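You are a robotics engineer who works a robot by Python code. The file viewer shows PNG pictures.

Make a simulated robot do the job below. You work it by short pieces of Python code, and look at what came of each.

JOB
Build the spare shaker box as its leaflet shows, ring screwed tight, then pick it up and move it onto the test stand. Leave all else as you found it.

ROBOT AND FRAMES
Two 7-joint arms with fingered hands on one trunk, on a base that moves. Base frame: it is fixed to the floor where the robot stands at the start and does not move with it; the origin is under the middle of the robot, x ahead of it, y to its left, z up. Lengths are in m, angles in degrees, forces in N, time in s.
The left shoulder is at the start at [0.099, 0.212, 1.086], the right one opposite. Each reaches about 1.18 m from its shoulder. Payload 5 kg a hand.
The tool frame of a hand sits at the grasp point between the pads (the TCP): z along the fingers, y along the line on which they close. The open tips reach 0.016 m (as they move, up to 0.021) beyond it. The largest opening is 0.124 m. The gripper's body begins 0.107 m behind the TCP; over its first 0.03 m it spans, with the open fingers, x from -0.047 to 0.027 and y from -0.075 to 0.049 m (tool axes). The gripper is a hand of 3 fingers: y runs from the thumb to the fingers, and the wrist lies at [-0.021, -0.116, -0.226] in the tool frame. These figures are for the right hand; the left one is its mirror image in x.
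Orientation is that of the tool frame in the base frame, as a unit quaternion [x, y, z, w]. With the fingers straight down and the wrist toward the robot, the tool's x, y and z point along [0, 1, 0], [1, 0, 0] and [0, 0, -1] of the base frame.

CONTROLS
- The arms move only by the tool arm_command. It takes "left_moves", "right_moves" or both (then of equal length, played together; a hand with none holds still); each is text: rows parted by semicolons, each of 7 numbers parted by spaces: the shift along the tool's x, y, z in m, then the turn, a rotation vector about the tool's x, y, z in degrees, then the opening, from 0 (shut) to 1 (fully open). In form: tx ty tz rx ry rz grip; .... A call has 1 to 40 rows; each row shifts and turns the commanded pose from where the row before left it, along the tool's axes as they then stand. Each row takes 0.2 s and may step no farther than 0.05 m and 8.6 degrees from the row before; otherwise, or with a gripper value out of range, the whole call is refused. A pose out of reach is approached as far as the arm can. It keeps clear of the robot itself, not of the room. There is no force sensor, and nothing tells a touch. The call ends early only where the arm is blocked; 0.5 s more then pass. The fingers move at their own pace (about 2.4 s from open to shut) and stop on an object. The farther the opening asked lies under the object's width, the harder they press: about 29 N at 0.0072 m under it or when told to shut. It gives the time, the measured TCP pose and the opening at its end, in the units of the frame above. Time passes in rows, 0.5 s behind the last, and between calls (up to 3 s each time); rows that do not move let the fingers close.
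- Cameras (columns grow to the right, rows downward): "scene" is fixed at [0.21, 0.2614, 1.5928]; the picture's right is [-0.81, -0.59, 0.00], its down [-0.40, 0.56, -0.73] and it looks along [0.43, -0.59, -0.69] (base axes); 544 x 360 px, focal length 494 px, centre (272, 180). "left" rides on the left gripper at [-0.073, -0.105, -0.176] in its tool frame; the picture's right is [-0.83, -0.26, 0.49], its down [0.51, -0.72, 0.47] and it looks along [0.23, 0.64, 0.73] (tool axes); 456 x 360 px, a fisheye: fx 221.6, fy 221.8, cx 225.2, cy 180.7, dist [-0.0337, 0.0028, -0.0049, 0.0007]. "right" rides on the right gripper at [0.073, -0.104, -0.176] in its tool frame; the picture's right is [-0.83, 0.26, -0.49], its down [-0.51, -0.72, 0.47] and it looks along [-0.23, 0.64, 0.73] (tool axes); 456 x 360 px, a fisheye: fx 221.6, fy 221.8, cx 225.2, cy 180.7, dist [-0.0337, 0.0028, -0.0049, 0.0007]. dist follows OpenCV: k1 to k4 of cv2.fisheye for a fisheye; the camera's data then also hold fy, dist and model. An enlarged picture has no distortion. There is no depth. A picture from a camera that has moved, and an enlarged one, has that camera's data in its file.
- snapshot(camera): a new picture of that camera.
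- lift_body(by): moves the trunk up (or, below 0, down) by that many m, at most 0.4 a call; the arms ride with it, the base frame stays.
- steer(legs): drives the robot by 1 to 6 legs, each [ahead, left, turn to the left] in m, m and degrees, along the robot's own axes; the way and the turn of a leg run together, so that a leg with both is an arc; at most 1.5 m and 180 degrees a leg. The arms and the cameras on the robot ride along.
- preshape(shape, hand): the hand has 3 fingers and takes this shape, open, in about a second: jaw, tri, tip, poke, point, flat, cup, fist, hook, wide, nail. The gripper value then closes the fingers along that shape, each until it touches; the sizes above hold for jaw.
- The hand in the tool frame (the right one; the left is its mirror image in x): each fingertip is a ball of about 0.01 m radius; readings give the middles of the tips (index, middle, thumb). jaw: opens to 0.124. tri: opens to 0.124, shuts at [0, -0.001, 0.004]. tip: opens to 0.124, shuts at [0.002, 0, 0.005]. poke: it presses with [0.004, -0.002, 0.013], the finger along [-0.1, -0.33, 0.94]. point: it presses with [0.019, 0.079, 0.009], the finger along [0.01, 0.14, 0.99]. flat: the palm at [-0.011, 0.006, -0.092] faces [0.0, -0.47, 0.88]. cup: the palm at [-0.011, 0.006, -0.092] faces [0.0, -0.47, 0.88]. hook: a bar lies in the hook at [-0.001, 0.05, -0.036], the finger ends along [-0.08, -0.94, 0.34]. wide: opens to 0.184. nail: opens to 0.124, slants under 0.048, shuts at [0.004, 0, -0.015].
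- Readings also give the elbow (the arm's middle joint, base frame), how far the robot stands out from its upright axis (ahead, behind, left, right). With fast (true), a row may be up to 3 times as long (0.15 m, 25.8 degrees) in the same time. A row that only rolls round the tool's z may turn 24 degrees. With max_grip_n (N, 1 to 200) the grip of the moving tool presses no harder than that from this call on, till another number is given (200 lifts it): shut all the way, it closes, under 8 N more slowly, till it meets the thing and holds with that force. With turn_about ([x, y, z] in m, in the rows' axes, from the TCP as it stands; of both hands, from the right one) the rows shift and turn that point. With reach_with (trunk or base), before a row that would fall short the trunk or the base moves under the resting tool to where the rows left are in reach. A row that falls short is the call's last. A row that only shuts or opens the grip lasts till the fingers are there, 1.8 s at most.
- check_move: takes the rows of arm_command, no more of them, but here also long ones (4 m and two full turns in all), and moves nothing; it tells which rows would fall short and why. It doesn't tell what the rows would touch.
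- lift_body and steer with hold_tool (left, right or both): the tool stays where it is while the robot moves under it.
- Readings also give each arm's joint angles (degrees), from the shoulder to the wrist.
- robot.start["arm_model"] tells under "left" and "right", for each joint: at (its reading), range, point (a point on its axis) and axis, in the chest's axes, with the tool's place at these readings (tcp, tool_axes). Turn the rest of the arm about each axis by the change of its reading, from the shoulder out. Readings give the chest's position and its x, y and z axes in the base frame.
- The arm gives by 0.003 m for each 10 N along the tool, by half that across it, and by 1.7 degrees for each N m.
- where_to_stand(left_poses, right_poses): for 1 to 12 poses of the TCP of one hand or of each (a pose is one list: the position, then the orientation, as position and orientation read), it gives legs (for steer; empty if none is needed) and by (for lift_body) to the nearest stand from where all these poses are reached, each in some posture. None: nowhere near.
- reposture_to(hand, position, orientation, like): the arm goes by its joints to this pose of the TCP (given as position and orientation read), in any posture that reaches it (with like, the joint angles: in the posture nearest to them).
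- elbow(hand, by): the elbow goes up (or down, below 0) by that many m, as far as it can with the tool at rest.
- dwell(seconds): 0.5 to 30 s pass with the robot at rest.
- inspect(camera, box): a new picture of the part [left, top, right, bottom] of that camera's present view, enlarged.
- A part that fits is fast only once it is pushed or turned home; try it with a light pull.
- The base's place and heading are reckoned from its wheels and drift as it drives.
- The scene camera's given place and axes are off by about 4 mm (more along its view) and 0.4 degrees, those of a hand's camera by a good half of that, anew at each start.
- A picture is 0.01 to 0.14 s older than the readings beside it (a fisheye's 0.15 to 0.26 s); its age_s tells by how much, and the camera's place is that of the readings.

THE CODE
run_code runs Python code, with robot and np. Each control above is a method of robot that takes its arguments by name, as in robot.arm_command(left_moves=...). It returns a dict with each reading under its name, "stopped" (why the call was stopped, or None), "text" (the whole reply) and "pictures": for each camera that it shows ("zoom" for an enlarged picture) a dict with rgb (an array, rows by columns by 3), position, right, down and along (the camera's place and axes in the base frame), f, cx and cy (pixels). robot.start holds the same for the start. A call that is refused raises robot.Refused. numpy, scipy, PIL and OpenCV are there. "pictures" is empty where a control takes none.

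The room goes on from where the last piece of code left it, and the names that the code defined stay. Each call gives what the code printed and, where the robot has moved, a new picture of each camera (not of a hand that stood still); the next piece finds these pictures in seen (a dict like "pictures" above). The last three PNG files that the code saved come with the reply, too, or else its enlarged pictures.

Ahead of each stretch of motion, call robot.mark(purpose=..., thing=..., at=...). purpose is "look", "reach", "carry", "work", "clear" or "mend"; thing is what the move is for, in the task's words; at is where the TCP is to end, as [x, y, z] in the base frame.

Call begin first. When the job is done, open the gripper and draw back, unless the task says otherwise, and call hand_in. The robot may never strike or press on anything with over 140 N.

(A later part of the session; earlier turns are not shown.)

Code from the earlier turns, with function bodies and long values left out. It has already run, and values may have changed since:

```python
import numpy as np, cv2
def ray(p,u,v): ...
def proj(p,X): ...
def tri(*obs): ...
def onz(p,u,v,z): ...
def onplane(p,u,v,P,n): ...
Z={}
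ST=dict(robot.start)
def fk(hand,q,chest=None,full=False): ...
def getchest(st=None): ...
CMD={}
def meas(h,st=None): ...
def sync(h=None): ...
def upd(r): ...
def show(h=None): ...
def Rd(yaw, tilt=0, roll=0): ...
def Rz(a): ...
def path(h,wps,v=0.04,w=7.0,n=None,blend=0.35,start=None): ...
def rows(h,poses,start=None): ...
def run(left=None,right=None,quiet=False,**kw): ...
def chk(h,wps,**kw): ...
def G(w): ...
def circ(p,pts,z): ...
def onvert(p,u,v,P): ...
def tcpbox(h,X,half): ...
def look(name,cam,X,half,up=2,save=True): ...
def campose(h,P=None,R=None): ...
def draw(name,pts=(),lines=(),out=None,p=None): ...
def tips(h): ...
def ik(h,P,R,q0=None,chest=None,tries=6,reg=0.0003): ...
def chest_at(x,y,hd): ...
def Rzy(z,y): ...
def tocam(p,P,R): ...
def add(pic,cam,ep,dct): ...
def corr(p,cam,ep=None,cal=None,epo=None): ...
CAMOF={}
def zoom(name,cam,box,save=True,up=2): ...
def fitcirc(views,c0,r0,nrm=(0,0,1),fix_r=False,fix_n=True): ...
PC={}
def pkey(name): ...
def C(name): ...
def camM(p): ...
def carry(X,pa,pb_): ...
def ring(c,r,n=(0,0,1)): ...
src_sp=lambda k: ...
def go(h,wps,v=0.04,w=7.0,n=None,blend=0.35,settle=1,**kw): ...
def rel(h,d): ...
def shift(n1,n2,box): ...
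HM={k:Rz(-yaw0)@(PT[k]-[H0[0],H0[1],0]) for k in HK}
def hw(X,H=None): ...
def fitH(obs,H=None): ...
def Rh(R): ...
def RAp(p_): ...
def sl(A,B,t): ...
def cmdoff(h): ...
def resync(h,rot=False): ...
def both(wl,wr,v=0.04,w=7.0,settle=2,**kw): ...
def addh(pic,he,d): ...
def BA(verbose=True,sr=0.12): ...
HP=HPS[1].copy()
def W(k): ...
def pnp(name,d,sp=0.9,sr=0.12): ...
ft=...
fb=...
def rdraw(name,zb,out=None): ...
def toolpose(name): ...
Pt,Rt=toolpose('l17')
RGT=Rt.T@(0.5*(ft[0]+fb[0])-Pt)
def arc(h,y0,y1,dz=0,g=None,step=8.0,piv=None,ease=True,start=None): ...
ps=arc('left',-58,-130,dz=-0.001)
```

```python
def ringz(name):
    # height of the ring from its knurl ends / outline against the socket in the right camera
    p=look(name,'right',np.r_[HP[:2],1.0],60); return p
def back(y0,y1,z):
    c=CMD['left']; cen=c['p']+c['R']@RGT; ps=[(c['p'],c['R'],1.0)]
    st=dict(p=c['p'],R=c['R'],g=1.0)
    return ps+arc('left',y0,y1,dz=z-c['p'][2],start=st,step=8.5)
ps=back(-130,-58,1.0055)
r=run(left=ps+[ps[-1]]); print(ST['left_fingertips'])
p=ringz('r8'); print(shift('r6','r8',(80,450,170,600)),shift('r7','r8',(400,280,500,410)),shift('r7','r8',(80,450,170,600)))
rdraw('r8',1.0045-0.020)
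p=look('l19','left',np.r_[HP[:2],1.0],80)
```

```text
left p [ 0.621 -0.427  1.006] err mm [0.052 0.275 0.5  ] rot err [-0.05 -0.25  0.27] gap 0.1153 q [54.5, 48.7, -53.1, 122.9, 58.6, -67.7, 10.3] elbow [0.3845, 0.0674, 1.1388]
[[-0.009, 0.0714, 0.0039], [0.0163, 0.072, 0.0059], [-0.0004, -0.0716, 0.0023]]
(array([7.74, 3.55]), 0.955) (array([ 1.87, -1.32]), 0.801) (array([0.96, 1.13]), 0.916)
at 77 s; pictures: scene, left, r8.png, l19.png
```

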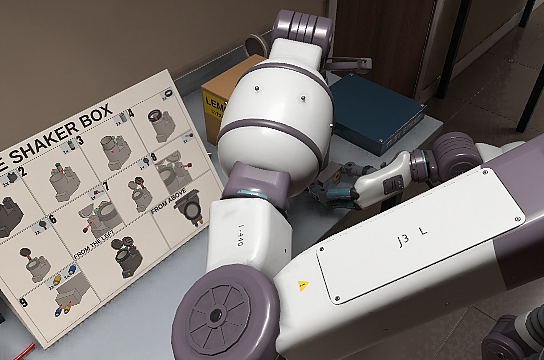

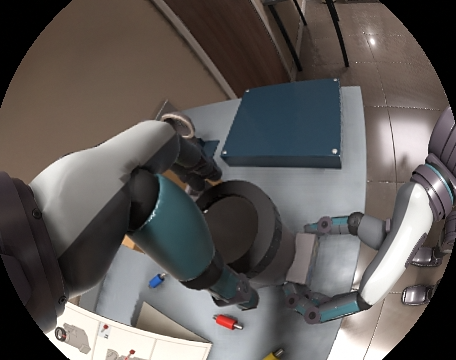

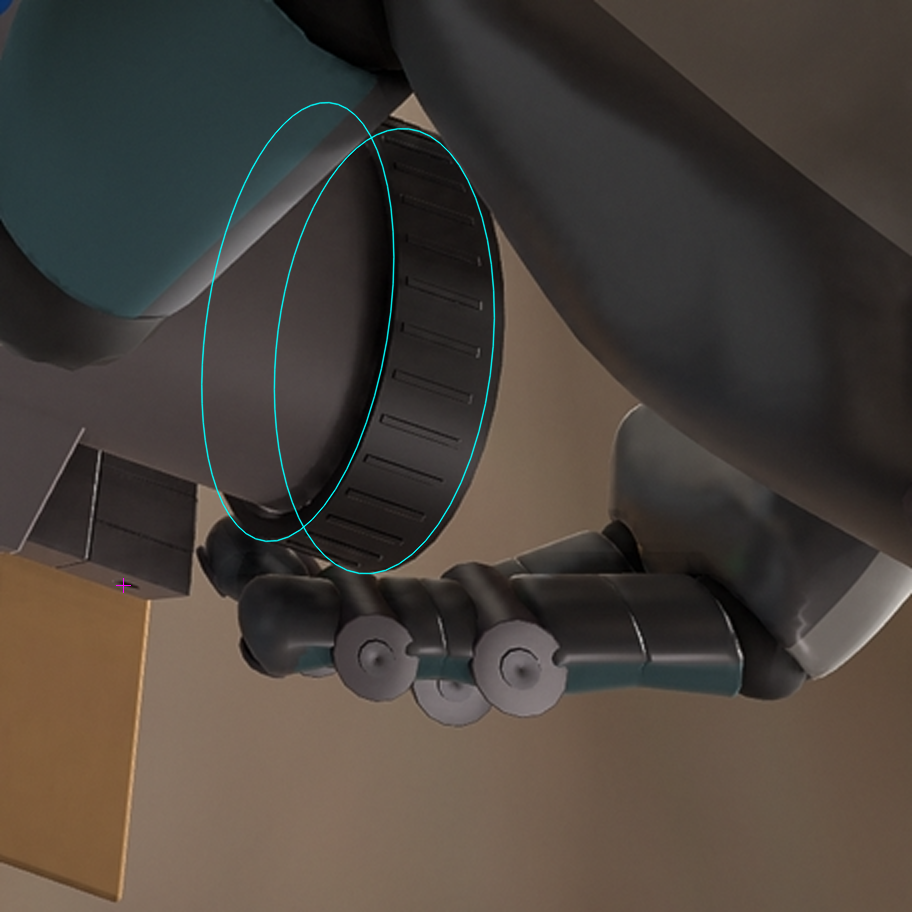

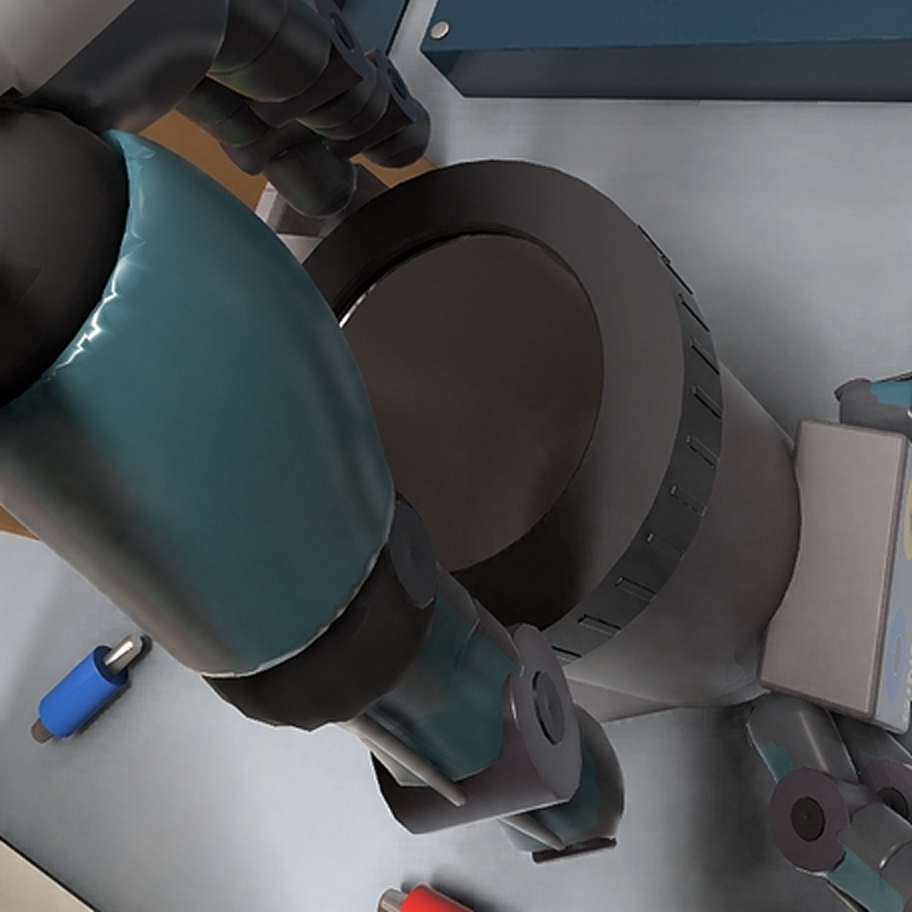

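```python
def edge_x(im,y,x0,x1):
    g=im[y-1:y+2,x0:x1].astype(float).mean((0,2)); d=np.gradient(cv2.GaussianBlur(g[None],(0,0),1.2)[0]); i=d.argmax()
    a,b,c=d[i-1:i+2] if 0<i<len(d)-1 else (0,1,0)
    return x0+i+0.5*(a-c)/(a-2*b+c)
def gauge(name):
    p=Z[name]; dx=p['cx']-Z['r8']['cx']; dy=int(round(p['cy']-Z['r8']['cy'])); im=p['rgb']
    ys=np.arange(290,430,6)
    e=np.array([edge_x(im,y+dy,int(455+dx),int(520+dx)) for y in ys])-dx
    sk=np.mean([edge_x(im,y+dy,int(175+dx),int(205+dx)) for y in range(570,590,4)])-dx
    return e.mean(),sk
for nme in ('r5','r6','r7','r8'): print(nme,Z[nme]['cx'],Z[nme]['cy'],gauge(nme))
def stroke(y0,y1,press=0.0015,dz=-0.0005,N=22,step=8.0):
    c=CMD['left']; p0=c['p']-[0,0,press]
    ps=[(c['p'],c['R'],0.0),(p0,c['R'],0.0)]+arc('left',y0,y1,dz=dz,start=dict(p=p0,R=c['R'],g=0.0),step=step)
    ps.append(ps[-1]); return run(left=ps,max_grip_n=N)
r=stroke(-58,-142); print(r['time_s'],ST['left_fingertips']); show('right')
p=ringz('r9'); print(gauge('r9'))
p=look('s19','scene',np.r_[HP[:2],0.98],45)
```

```text
r5 -81.1 -146.7 (np.float64(509.6451823657303), np.float64(186.9355710371605))
r6 -81.1 -146.7 (np.float64(498.7982775699393), np.float64(186.76465739348163))
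r7 -75.7 -147.3 (np.float64(491.03871074656536), np.float64(187.93509113791777))
r8 -75.7 -147.3 (np.float64(499.88749885804594), np.float64(190.58532118898603))
left p [ 0.6183 -0.4292  1.0041] err mm [-0.1719  0.0103  0.6   ] rot err [-0.15 -0.05 -0.21] gap 0.0985 q [66.8, 36.8, -60.0, 98.6, 101.7, -95.1, -78.3] elbow [0.4688, -0.0193, 1.1599]
83.1 [[-0.0081, 0.0573, 0.0056], [0.0161, 0.0547, 0.005], [0.0003, -0.0591, 0.0041]]
right p [ 0.5591 -0.4204  0.8793] err mm [-1.0455  0.0958  1.3   ] rot err [ 0.1  -0.44 -0.04] gap 0.0598 q [-2.4, 12.0, -34.1, 121.8, 8.5, -30.1, -83.8] elbow [-0.0347, -0.7337, 0.8975]
(np.float64(488.50589463388525), np.float64(189.6278121505041))
at 83 s; pictures: scene, left, r9.png, s19.png
```

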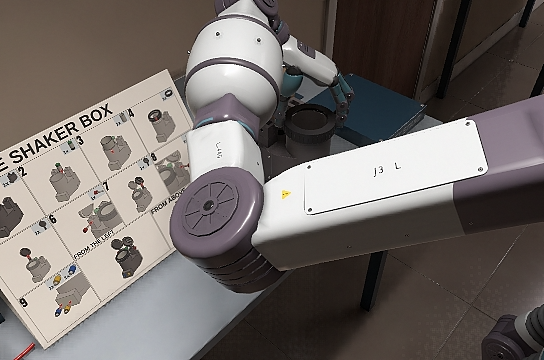

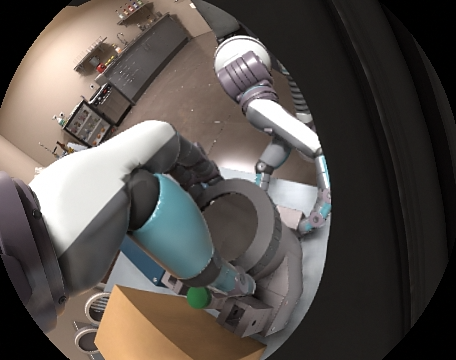

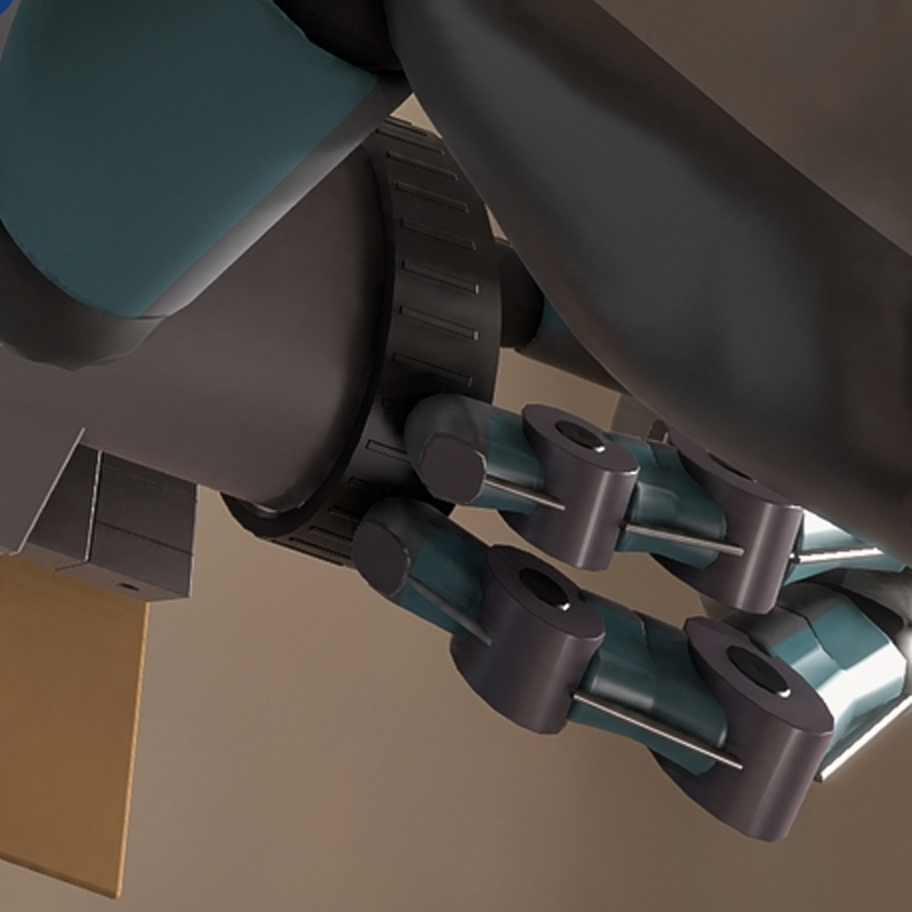

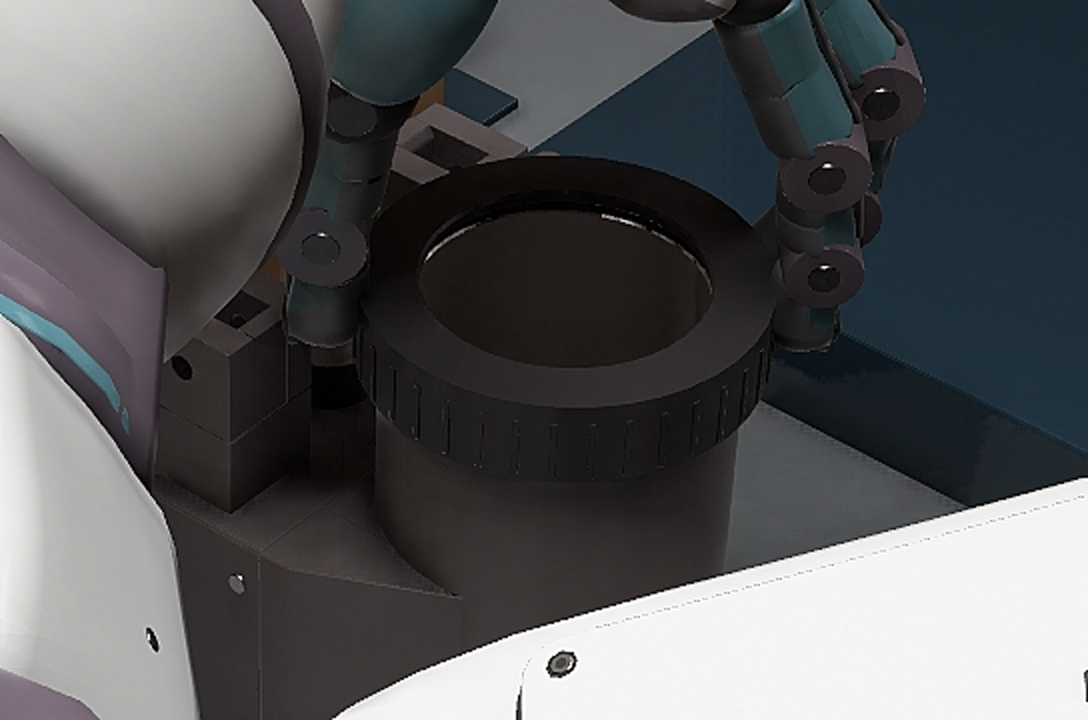

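```python
def cycle(y_now,y0,y1,z,N=22,dz=-0.001,step=8.0):
    c=CMD['left']
    ps=[(c['p'],c['R'],0.985)]+arc('left',y_now,y0,dz=z-c['p'][2],start=dict(p=c['p'],R=c['R'],g=0.985),step=8.5)
    P,R,_=ps[-1]
    ps+=[(P,R,0.0)]+arc('left',y0,y1,dz=dz,start=dict(p=P,R=R,g=0.0),step=step)
    ps.append(ps[-1]); r=run(left=ps,max_grip_n=N); print(r['time_s'],ST['left_fingertips']); show('right'); return r
SRB=None
def sgauge(name,ref='s18'):
    look(name,'scene',np.r_[HP[:2],0.98],45)
    print('ring front',shift(ref,name,(480,350,660,385)),'ring back',shift(ref,name,(560,140,690,175)),'housing',shift(ref,name,(215,480,470,600)))
print(shift('s18','s19',(480,350,660,385)),shift('s18','s19',(560,140,690,175)),shift('s18','s19',(215,480,470,600)))
r=cycle(-142,-56,-140,1.0048)
sgauge('s20'); p=ringz('r10')
```

```text
(array([3.03, 3.42]), 0.963) (array([5.56, 3.93]), 0.983) (array([ 2.08, -0.5 ]), 0.894)
left p [ 0.6188 -0.4294  1.0041] err mm [ 0.2462 -0.1854  0.3   ] rot err [-0.05 -0.1  -0.16] gap 0.1004 q [67.1, 37.5, -60.5, 99.0, 101.9, -93.4, -76.8] elbow [0.4669, -0.0149, 1.1595]
90.7 [[-0.0087, 0.0566, 0.0066], [0.0158, 0.0549, 0.0047], [0.0003, -0.0591, 0.0041]]
right p [ 0.5591 -0.4204  0.8792] err mm [-1.0455  0.0958  1.2   ] rot err [ 0.26 -0.45 -0.07] gap 0.0599 q [-2.4, 12.0, -34.1, 121.8, 8.5, -30.1, -83.8] elbow [-0.0358, -0.7337, 0.9004]
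ring front (array([2.1 , 5.82]), 0.981) ring back (array([3.99, 5.96]), 0.989) housing (array([ 2.01, -0.96]), 0.902)
at 91 s; pictures: scene, s20.png, r10.png
```

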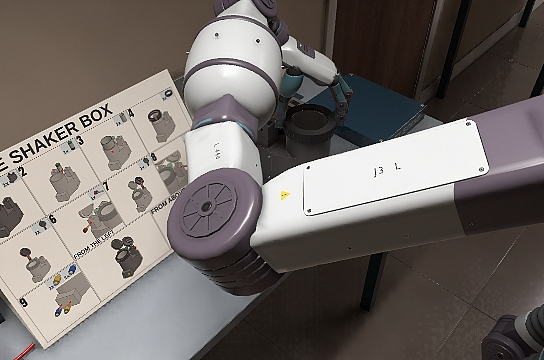

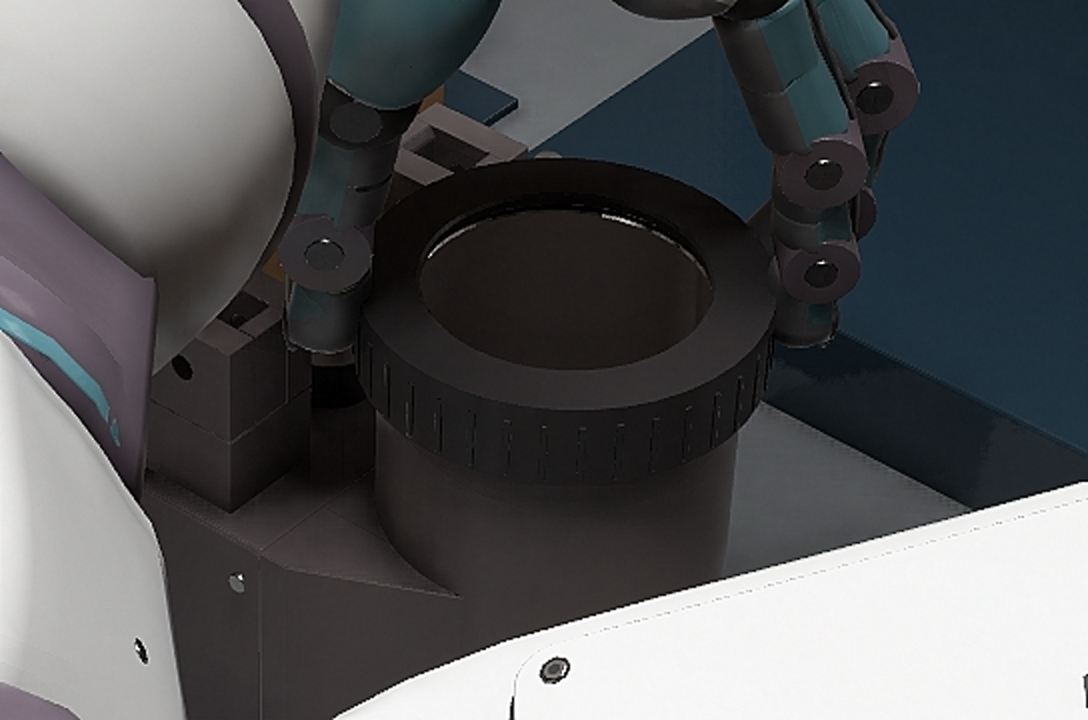

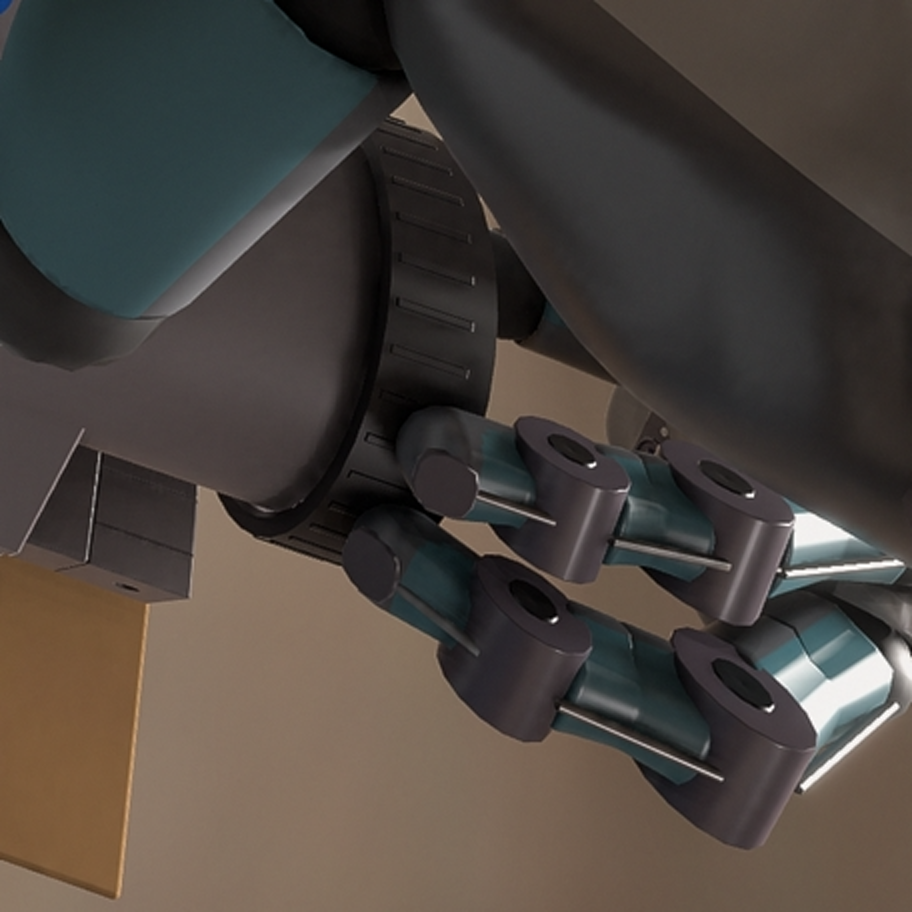

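```python
r=cycle(-140,-56,-140,1.0044)
sgauge('s21','s20')
```

```text
left p [ 0.6198 -0.4287  1.0029] err mm [ 1.2462  0.5146 -0.5   ] rot err [-0.15 -0.06 -0.41] gap 0.097 q [67.9, 37.7, -61.6, 98.9, 102.5, -92.9, -77.2] elbow [0.4691, -0.012, 1.1636]
97.9 [[-0.0087, 0.0585, 0.0052], [0.0158, 0.0549, 0.0047], [0.0003, -0.0591, 0.0041]]
right p [ 0.5582 -0.4201  0.8793] err mm [-1.9455  0.3958  1.3   ] rot err [ 0.26 -0.45 -0.07] gap 0.0596 q [-2.4, 12.0, -34.1, 122.0, 8.5, -30.3, -83.8] elbow [-0.0368, -0.7343, 0.8964]
ring front (array([0.2 , 4.59]), 0.968) ring back (array([0.62, 4.19]), 0.981) housing (array([0.67, 2.17]), 0.966)
at 98 s; pictures: scene, left, s21.png
```

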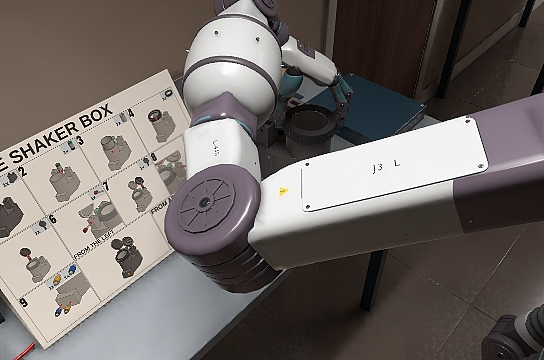

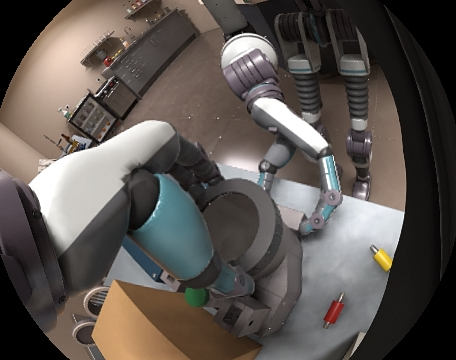

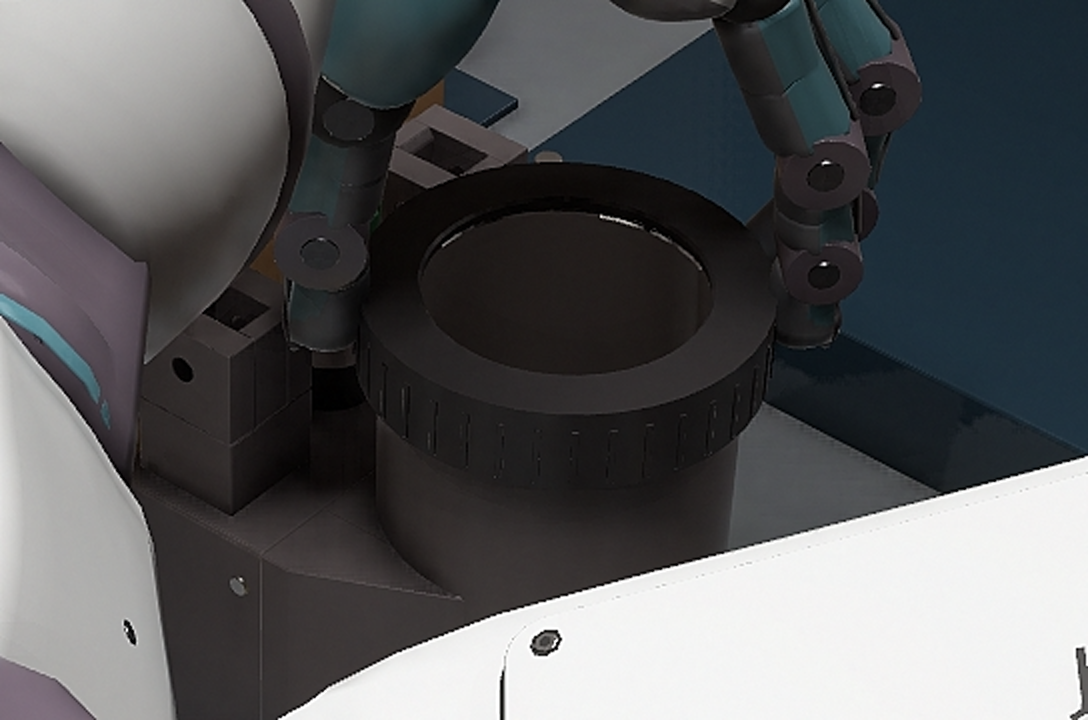

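```python
r=cycle(-140,-62,-134,1.0034,N=26,dz=-0.0005,step=6)
sgauge('s22','s21'); p=look('l22','left',np.r_[HP[:2],1.0],80)
```

```text
left p [ 0.6177 -0.4299  1.0035] err mm [-1.0995 -0.6897  0.6   ] rot err [-0.28  0.23  0.82] gap 0.1004 q [67.9, 39.6, -62.2, 100.6, 102.3, -88.0, -71.6] elbow [0.4629, -0.0005, 1.1688]
109.0 [[-0.0072, 0.0601, 0.0071], [0.0167, 0.0541, 0.0056], [-0.0009, -0.0585, 0.0035]]
right p [ 0.5579 -0.4196  0.8794] err mm [-2.2455  0.8958  1.4   ] rot err [-0.   -0.28 -0.67] gap 0.0597 q [-2.9, 11.2, -33.9, 122.0, 7.6, -30.4, -83.8] elbow [-0.0379, -0.7272, 0.8981]
ring front (array([5.44, 1.42]), 0.966) ring back (array([0.49, 0.62]), 0.956) housing (array([ 2.94, -5.8 ]), 0.905)
at 109 s; pictures: scene, left, s22.png, l22.png
```

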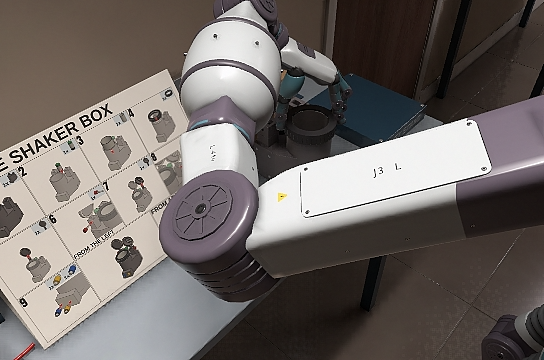

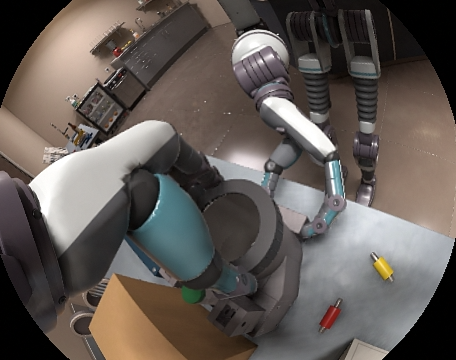

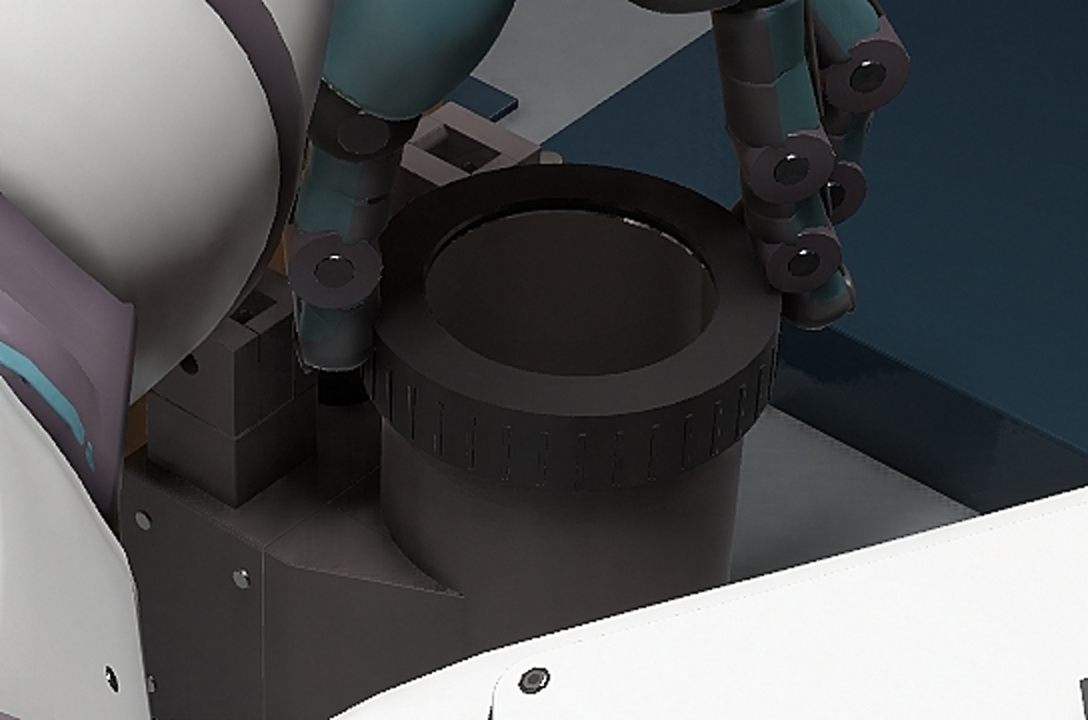

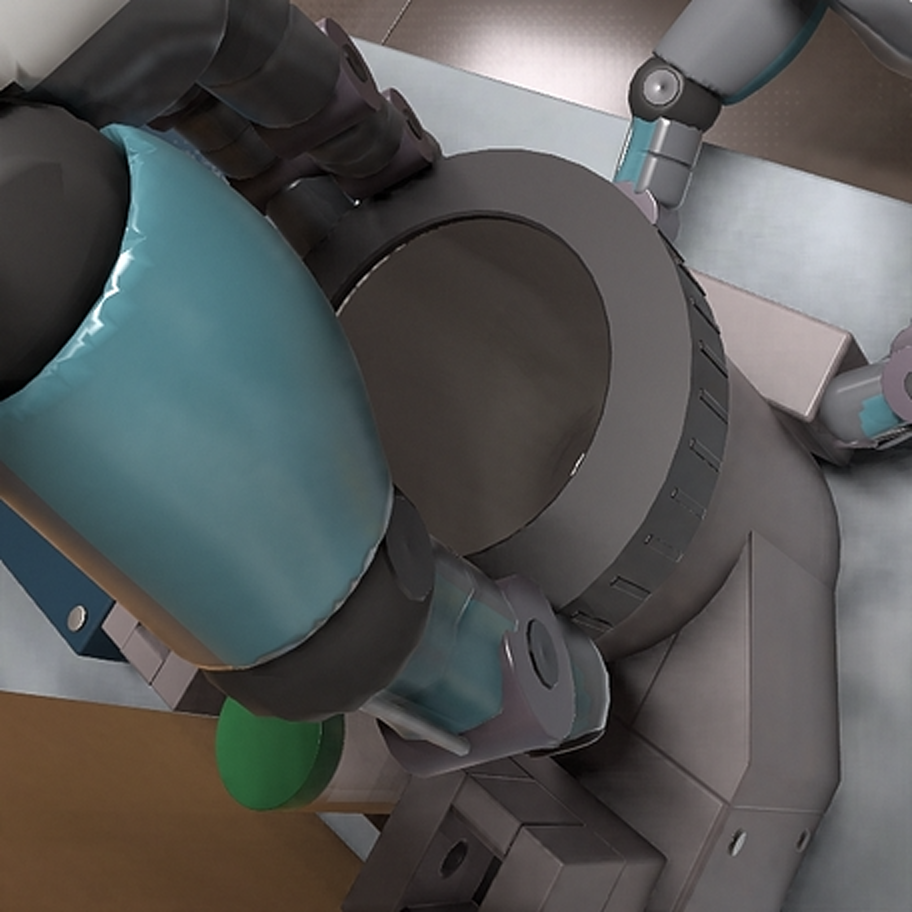

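```python
ps=arc('left',-134,-140,dz=0,step=2)
r=run(left=ps+[ps[-1]]); print(r['time_s'],ST['left_fingertips']); show('right')
sgauge('s23','s22'); p=look('l23','left',np.r_[HP[:2],1.0],80)
print(Z['l22']['cx'],Z['l22']['cy'],Z['l23']['cx'],Z['l23']['cy'])
print('knurl in hand cam',shift('l22','l23',(640,440,735,570)),'thumb',shift('l22','l23',(510,610,570,700)))
print('knurl in scene',shift('s22','s23',(530,428,670,485)),'socket',shift('s22','s23',(405,120,530,165)),shift('s22','s23',(225,560,260,595)))
```

```text
left p [ 0.6187 -0.4307  1.0038] err mm [ 0.1462 -1.4854  0.9   ] rot err [-0.06  0.41  1.95] gap 0.1003 q [68.5, 38.4, -62.7, 99.2, 103.1, -90.9, -75.5] elbow [0.4694, -0.009, 1.1685]
110.0 [[-0.0055, 0.0605, 0.0066], [0.018, 0.0541, 0.0044], [-0.0036, -0.0587, 0.0048]]
right p [ 0.5579 -0.4196  0.8796] err mm [-2.2455  0.8958  1.6   ] rot err [-0.25 -0.33 -1.13] gap 0.0602 q [-3.2, 10.7, -33.7, 122.0, 7.0, -30.5, -83.8] elbow [-0.0393, -0.7237, 0.8963]
ring front (array([ 2.05, -0.24]), 0.979) ring back (array([ 0.13, -1.38]), 0.961) housing (array([ 1.06, -8.37]), 0.941)
444.5 157.3 438.1 162.5
knurl in hand cam (array([-4.08,  0.63]), 0.966) thumb (array([-4.71,  4.54]), 0.963)
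knurl in scene (array([-9.37,  0.1 ]), 0.596) socket (array([14.34, -3.27]), 0.885) (array([ 0.88, -8.67]), 0.927)
at 110 s; pictures: scene, left, s23.png, l23.png
```

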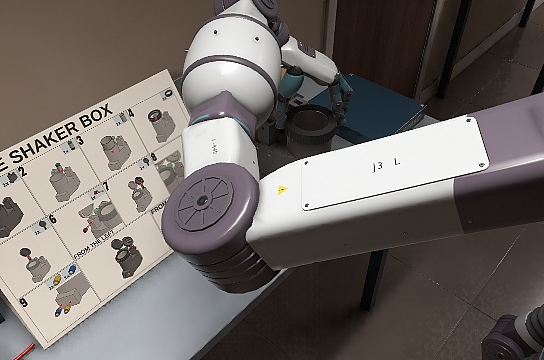

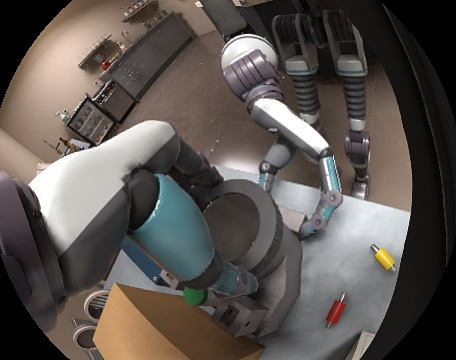

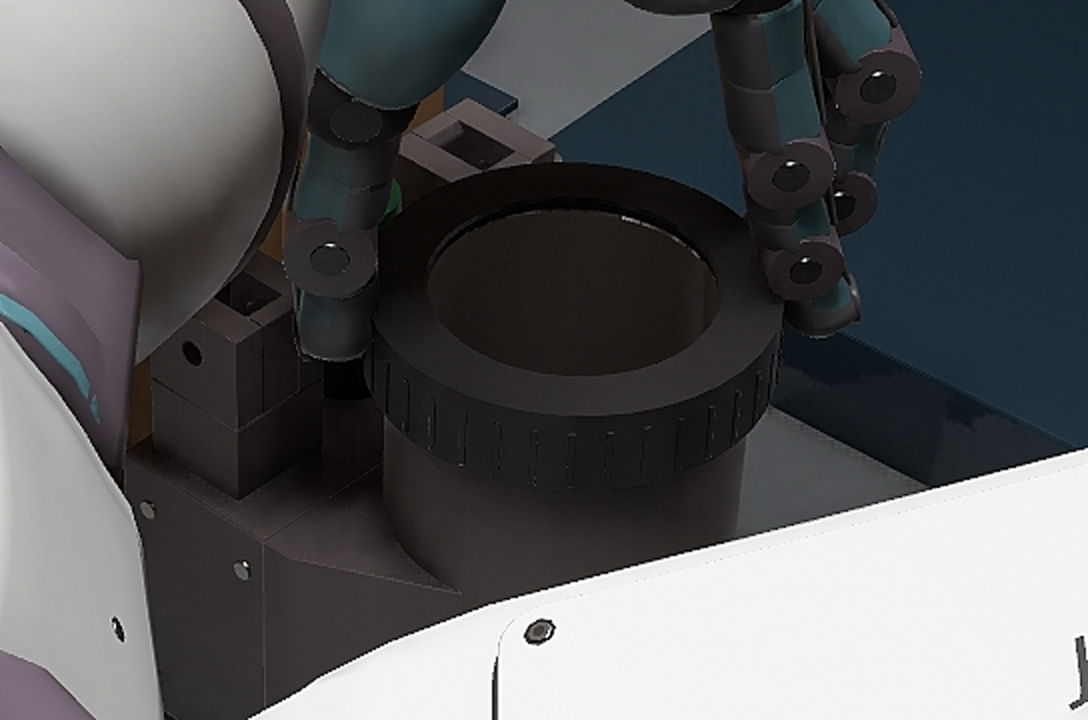

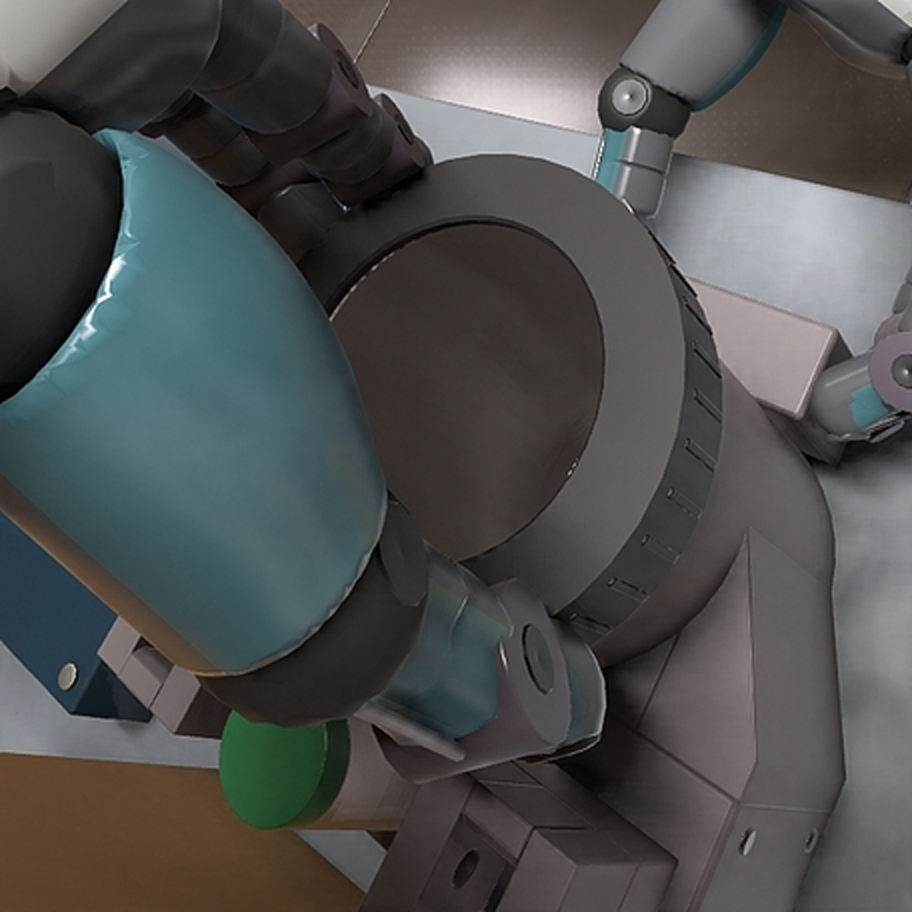

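```python
o22={'sc1':(143,520),'sc2':(241,578),'Lbot':(237,506),'L-+':(233,350),'R+-':(451,101),'R--':(541,147),'holeL':(189,362)}
o23={'sc1':(149,509),'sc2':(242,570),'Lbot':(238,498),'L-+':(236,341),'R+-':(466,98),'R--':(556,144),'holeL':(192,352)}
H22,e1=fitH([(C('s22'),o22)]);H23,e2=fitH([(C('s23'),o23)]); print(H22,e1,H23,e2)
def knurl(name,H,z=0.992):
    p=C(name); th=np.radians(np.arange(90,160,0.1)); im=cv2.cvtColor(p['rgb'],cv2.COLOR_RGB2GRAY).astype(np.float32); prof=[]
    for zz in np.arange(z-0.005,z+0.005,0.0005):
        uv=proj(p,np.c_[H[0]+0.0525*np.cos(th),H[1]+0.0525*np.sin(th),np.full(len(th),zz)]).astype(np.float32)
        prof.append(cv2.remap(im,uv[None,:,0],uv[None,:,1],cv2.INTER_LINEAR)[0])
    pr=np.mean(prof,0); e=np.abs(np.gradient(pr)); e-=e.mean()
    return [(n_,round(abs((e*np.exp(1j*n_*th)).sum()),1),round(np.degrees(np.angle((e*np.exp(1j*n_*th)).sum()))/n_,2)) for n_ in (32,36,40)]
print(knurl('s22',H22),knurl('s23',H23),sep='\n')
```

```text
[ 0.6174 -0.4274 -6.7209] [ 0.7 -1.1  0.3 -0.7 -0.7  1.1  1.1  0.3  0.2  0.9 -0.9  0.4 -0.7 -0.7] [ 0.6172 -0.4284 -8.6998] [-0.9 -0.8  0.4 -1.6  0.8  0.2  0.7  0.5  1.1  0.6 -2.5  1.8  0.4 -0.3]
[(32, np.float64(20.6), np.float64(-4.08)), (36, np.float64(93.4), np.float64(-4.26)), (40, np.float64(50.5), np.float64(-0.42))]
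[(32, np.float64(18.1), np.float64(3.69)), (36, np.float64(89.5), np.float64(2.71)), (40, np.float64(46.5), np.float64(-3.58))]
at 110 s; pictures: none, as the robot has not moved
```

```python
ps=arc('left',-140,-144,dz=0,step=2)
r=run(left=ps+[ps[-1]]); print(r['time_s'],ST['left_fingertips']); show('right')
sgauge('s24','s23')
def track(ref,name,d,half=14):
    out={}
    for k,(u,v) in d.items():
        s_,q=shift(ref,name,(int(u-half),int(v-half),int(u+half),int(v+half)))
        if q>0.75: out[k]=(u+s_[0],v+s_[1])
    return out
o24=track('s23','s24',o23); H24,e=fitH([(C('s24'),o24)]); print(H24,e,knurl('s24',H24))
```

```text
left p [ 0.6174 -0.4319  1.0031] err mm [-0.9903 -2.6968  0.2   ] rot err [-0.46  0.62  2.3 ] gap 0.0995 q [68.9, 37.6, -62.9, 98.5, 103.7, -92.7, -78.3] elbow [0.4732, -0.0135, 1.1702]
110.8 [[-0.0069, 0.0612, 0.0063], [0.0171, 0.0549, 0.0053], [-0.0034, -0.0587, 0.0037]]
right p [ 0.5591 -0.4187  0.8792] err mm [-1.0455  1.7958  1.2   ] rot err [-0.05 -0.34 -1.41] gap 0.0617 q [-3.3, 10.3, -33.5, 121.9, 6.6, -30.5, -83.8] elbow [-0.0417, -0.7202, 0.8993]
ring front (array([4.71, 0.09]), 0.987) ring back (array([17.55,  0.97]), 0.899) housing (array([  2.57, -12.91]), 0.883)
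[ 0.6183 -0.4322 -8.7956] [ -4.7   5.   -0.2   2.6   0.1   3.1   7.2 -17.2  -2.3   3.6] [(32, np.float64(12.0), np.float64(1.03)), (36, np.float64(87.9), np.float64(-0.36)), (40, np.float64(35.6), np.float64(2.34))]
at 111 s; pictures: scene, left, s24.png
```

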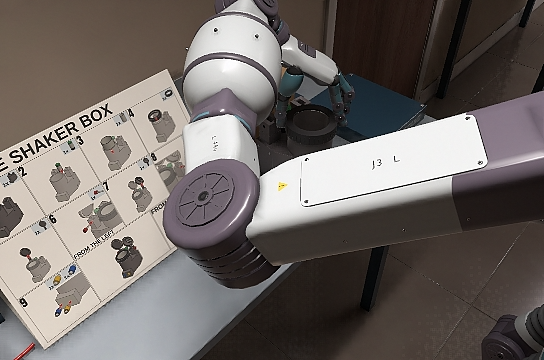

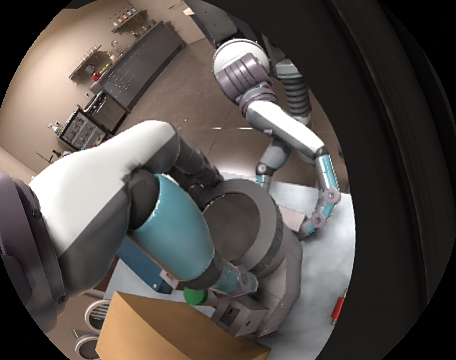

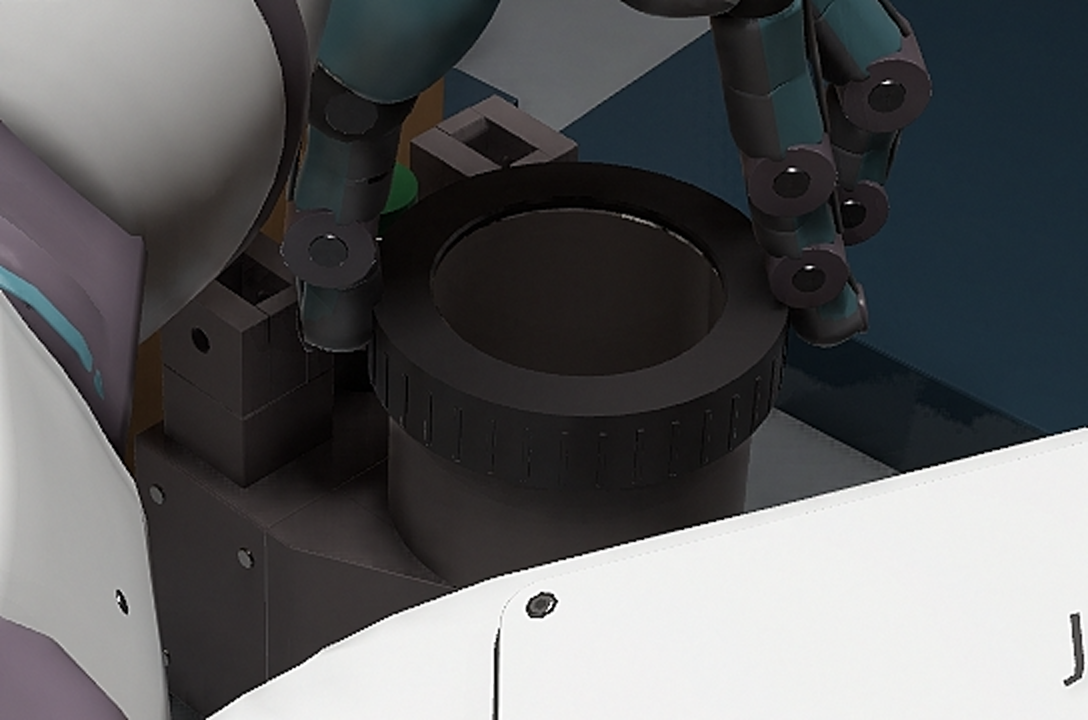

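```python
o24={'sc1':(156,494),'sc2':(245,558),'Lbot':(246,488),'L-+':(242,330),'R+-':(494,96),'R--':(578,143),'holeL':(201,339)}
H24,e=fitH([(C('s24'),o24)]); print(H24,e,knurl('s24',H24))
p=look('r11','right',np.r_[HP[:2],1.0],60)
p=look('l24','left',np.r_[HP[:2],1.0],80)
```

```text
[  0.6161  -0.4293 -11.8467] [ 1.2 -0.3  1.1 -1.1 -1.2 -1.2  0.8  0.2 -0.1  0.2 -1.8  2.8 -0.1  0.1] [(32, np.float64(24.0), np.float64(1.43)), (36, np.float64(99.0), np.float64(-1.03)), (40, np.float64(44.0), np.float64(2.62))]
at 111 s; pictures: r11.png, l24.png
```

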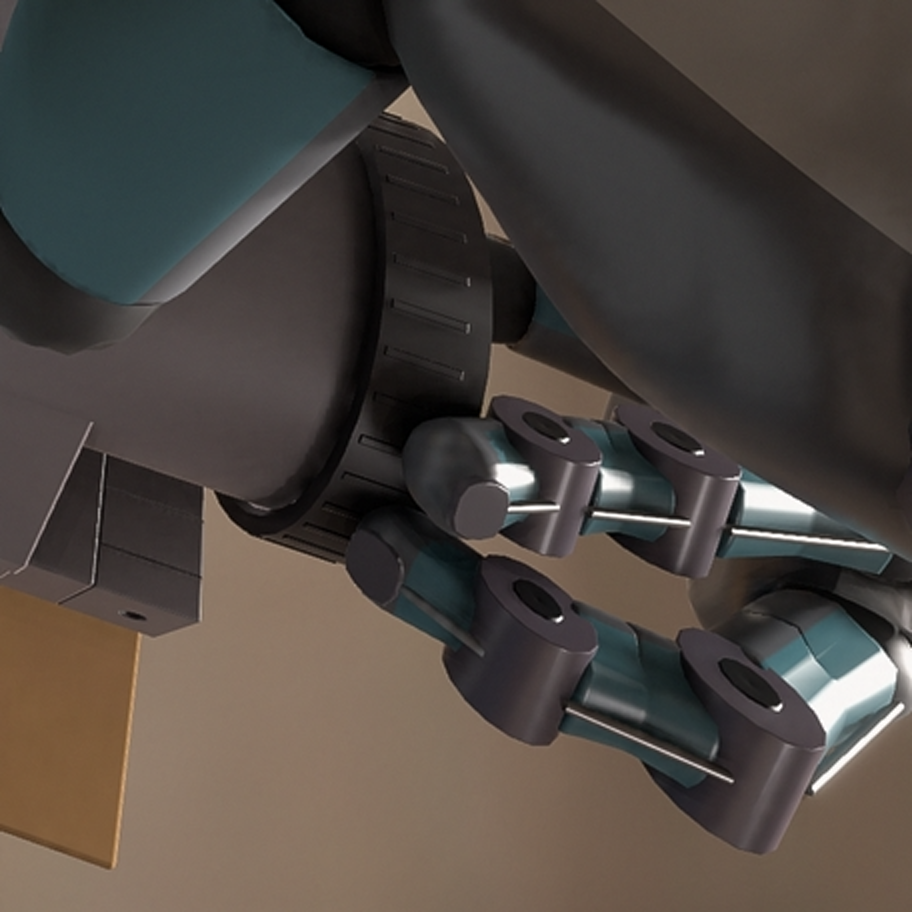

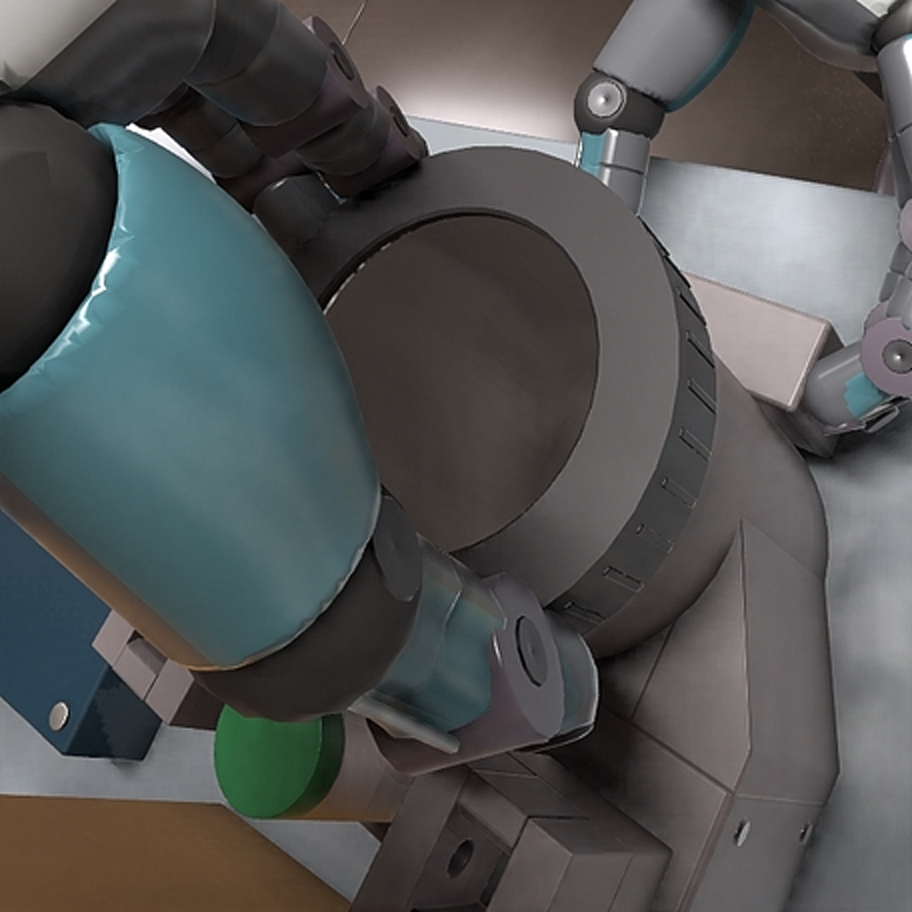

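```python
robot.mark(purpose='clear',thing='ring, screwed tight',at=[0.63,-0.43,1.06])
ps=arc('left',-144,-140,step=2); P,R,_=ps[-1]
ps+=[(P,R,0.985)]
st=dict(p=P,R=R,g=0.985)
ps+=path('left',[(P+[0,0,0.035],Rz(8)@R,None),(P+[0.06,-0.03,0.085],Rz(35)@R,0.85)],start=st)
r=run(left=ps)
robot.mark(purpose='work',thing='housing: slide it clear of the leaflet and syrup box for the pins',at=list(rel('right',[-0.048,0.005,0])))
r=go('right',[(rel('right',[-0.048,0.005,0.0003]),Rz(2)@CMD['right']['R'],None)],v=0.012,settle=1)
p=zoom('s25','scene',[245,100,385,220])
```

```text
left p [ 0.6796 -0.4587  1.0888] err mm [1.0462 0.5146 0.9   ] rot err [0.14 0.21 0.18] gap 0.1061 q [73.3, 39.1, -58.5, 100.5, 97.3, -79.8, -44.3] elbow [0.4811, -0.0024, 1.2024]
right p [ 0.5132 -0.4154  0.8777] err mm [ 1.0545  0.0958 -0.6   ] rot err [ 0.32 -0.54 -0.35] gap 0.06 q [-7.2, 14.2, -35.1, 125.5, 8.3, -28.3, -85.2] elbow [-0.0741, -0.7469, 0.9104]
at 116 s; pictures: scene, right, left, s25.png
```

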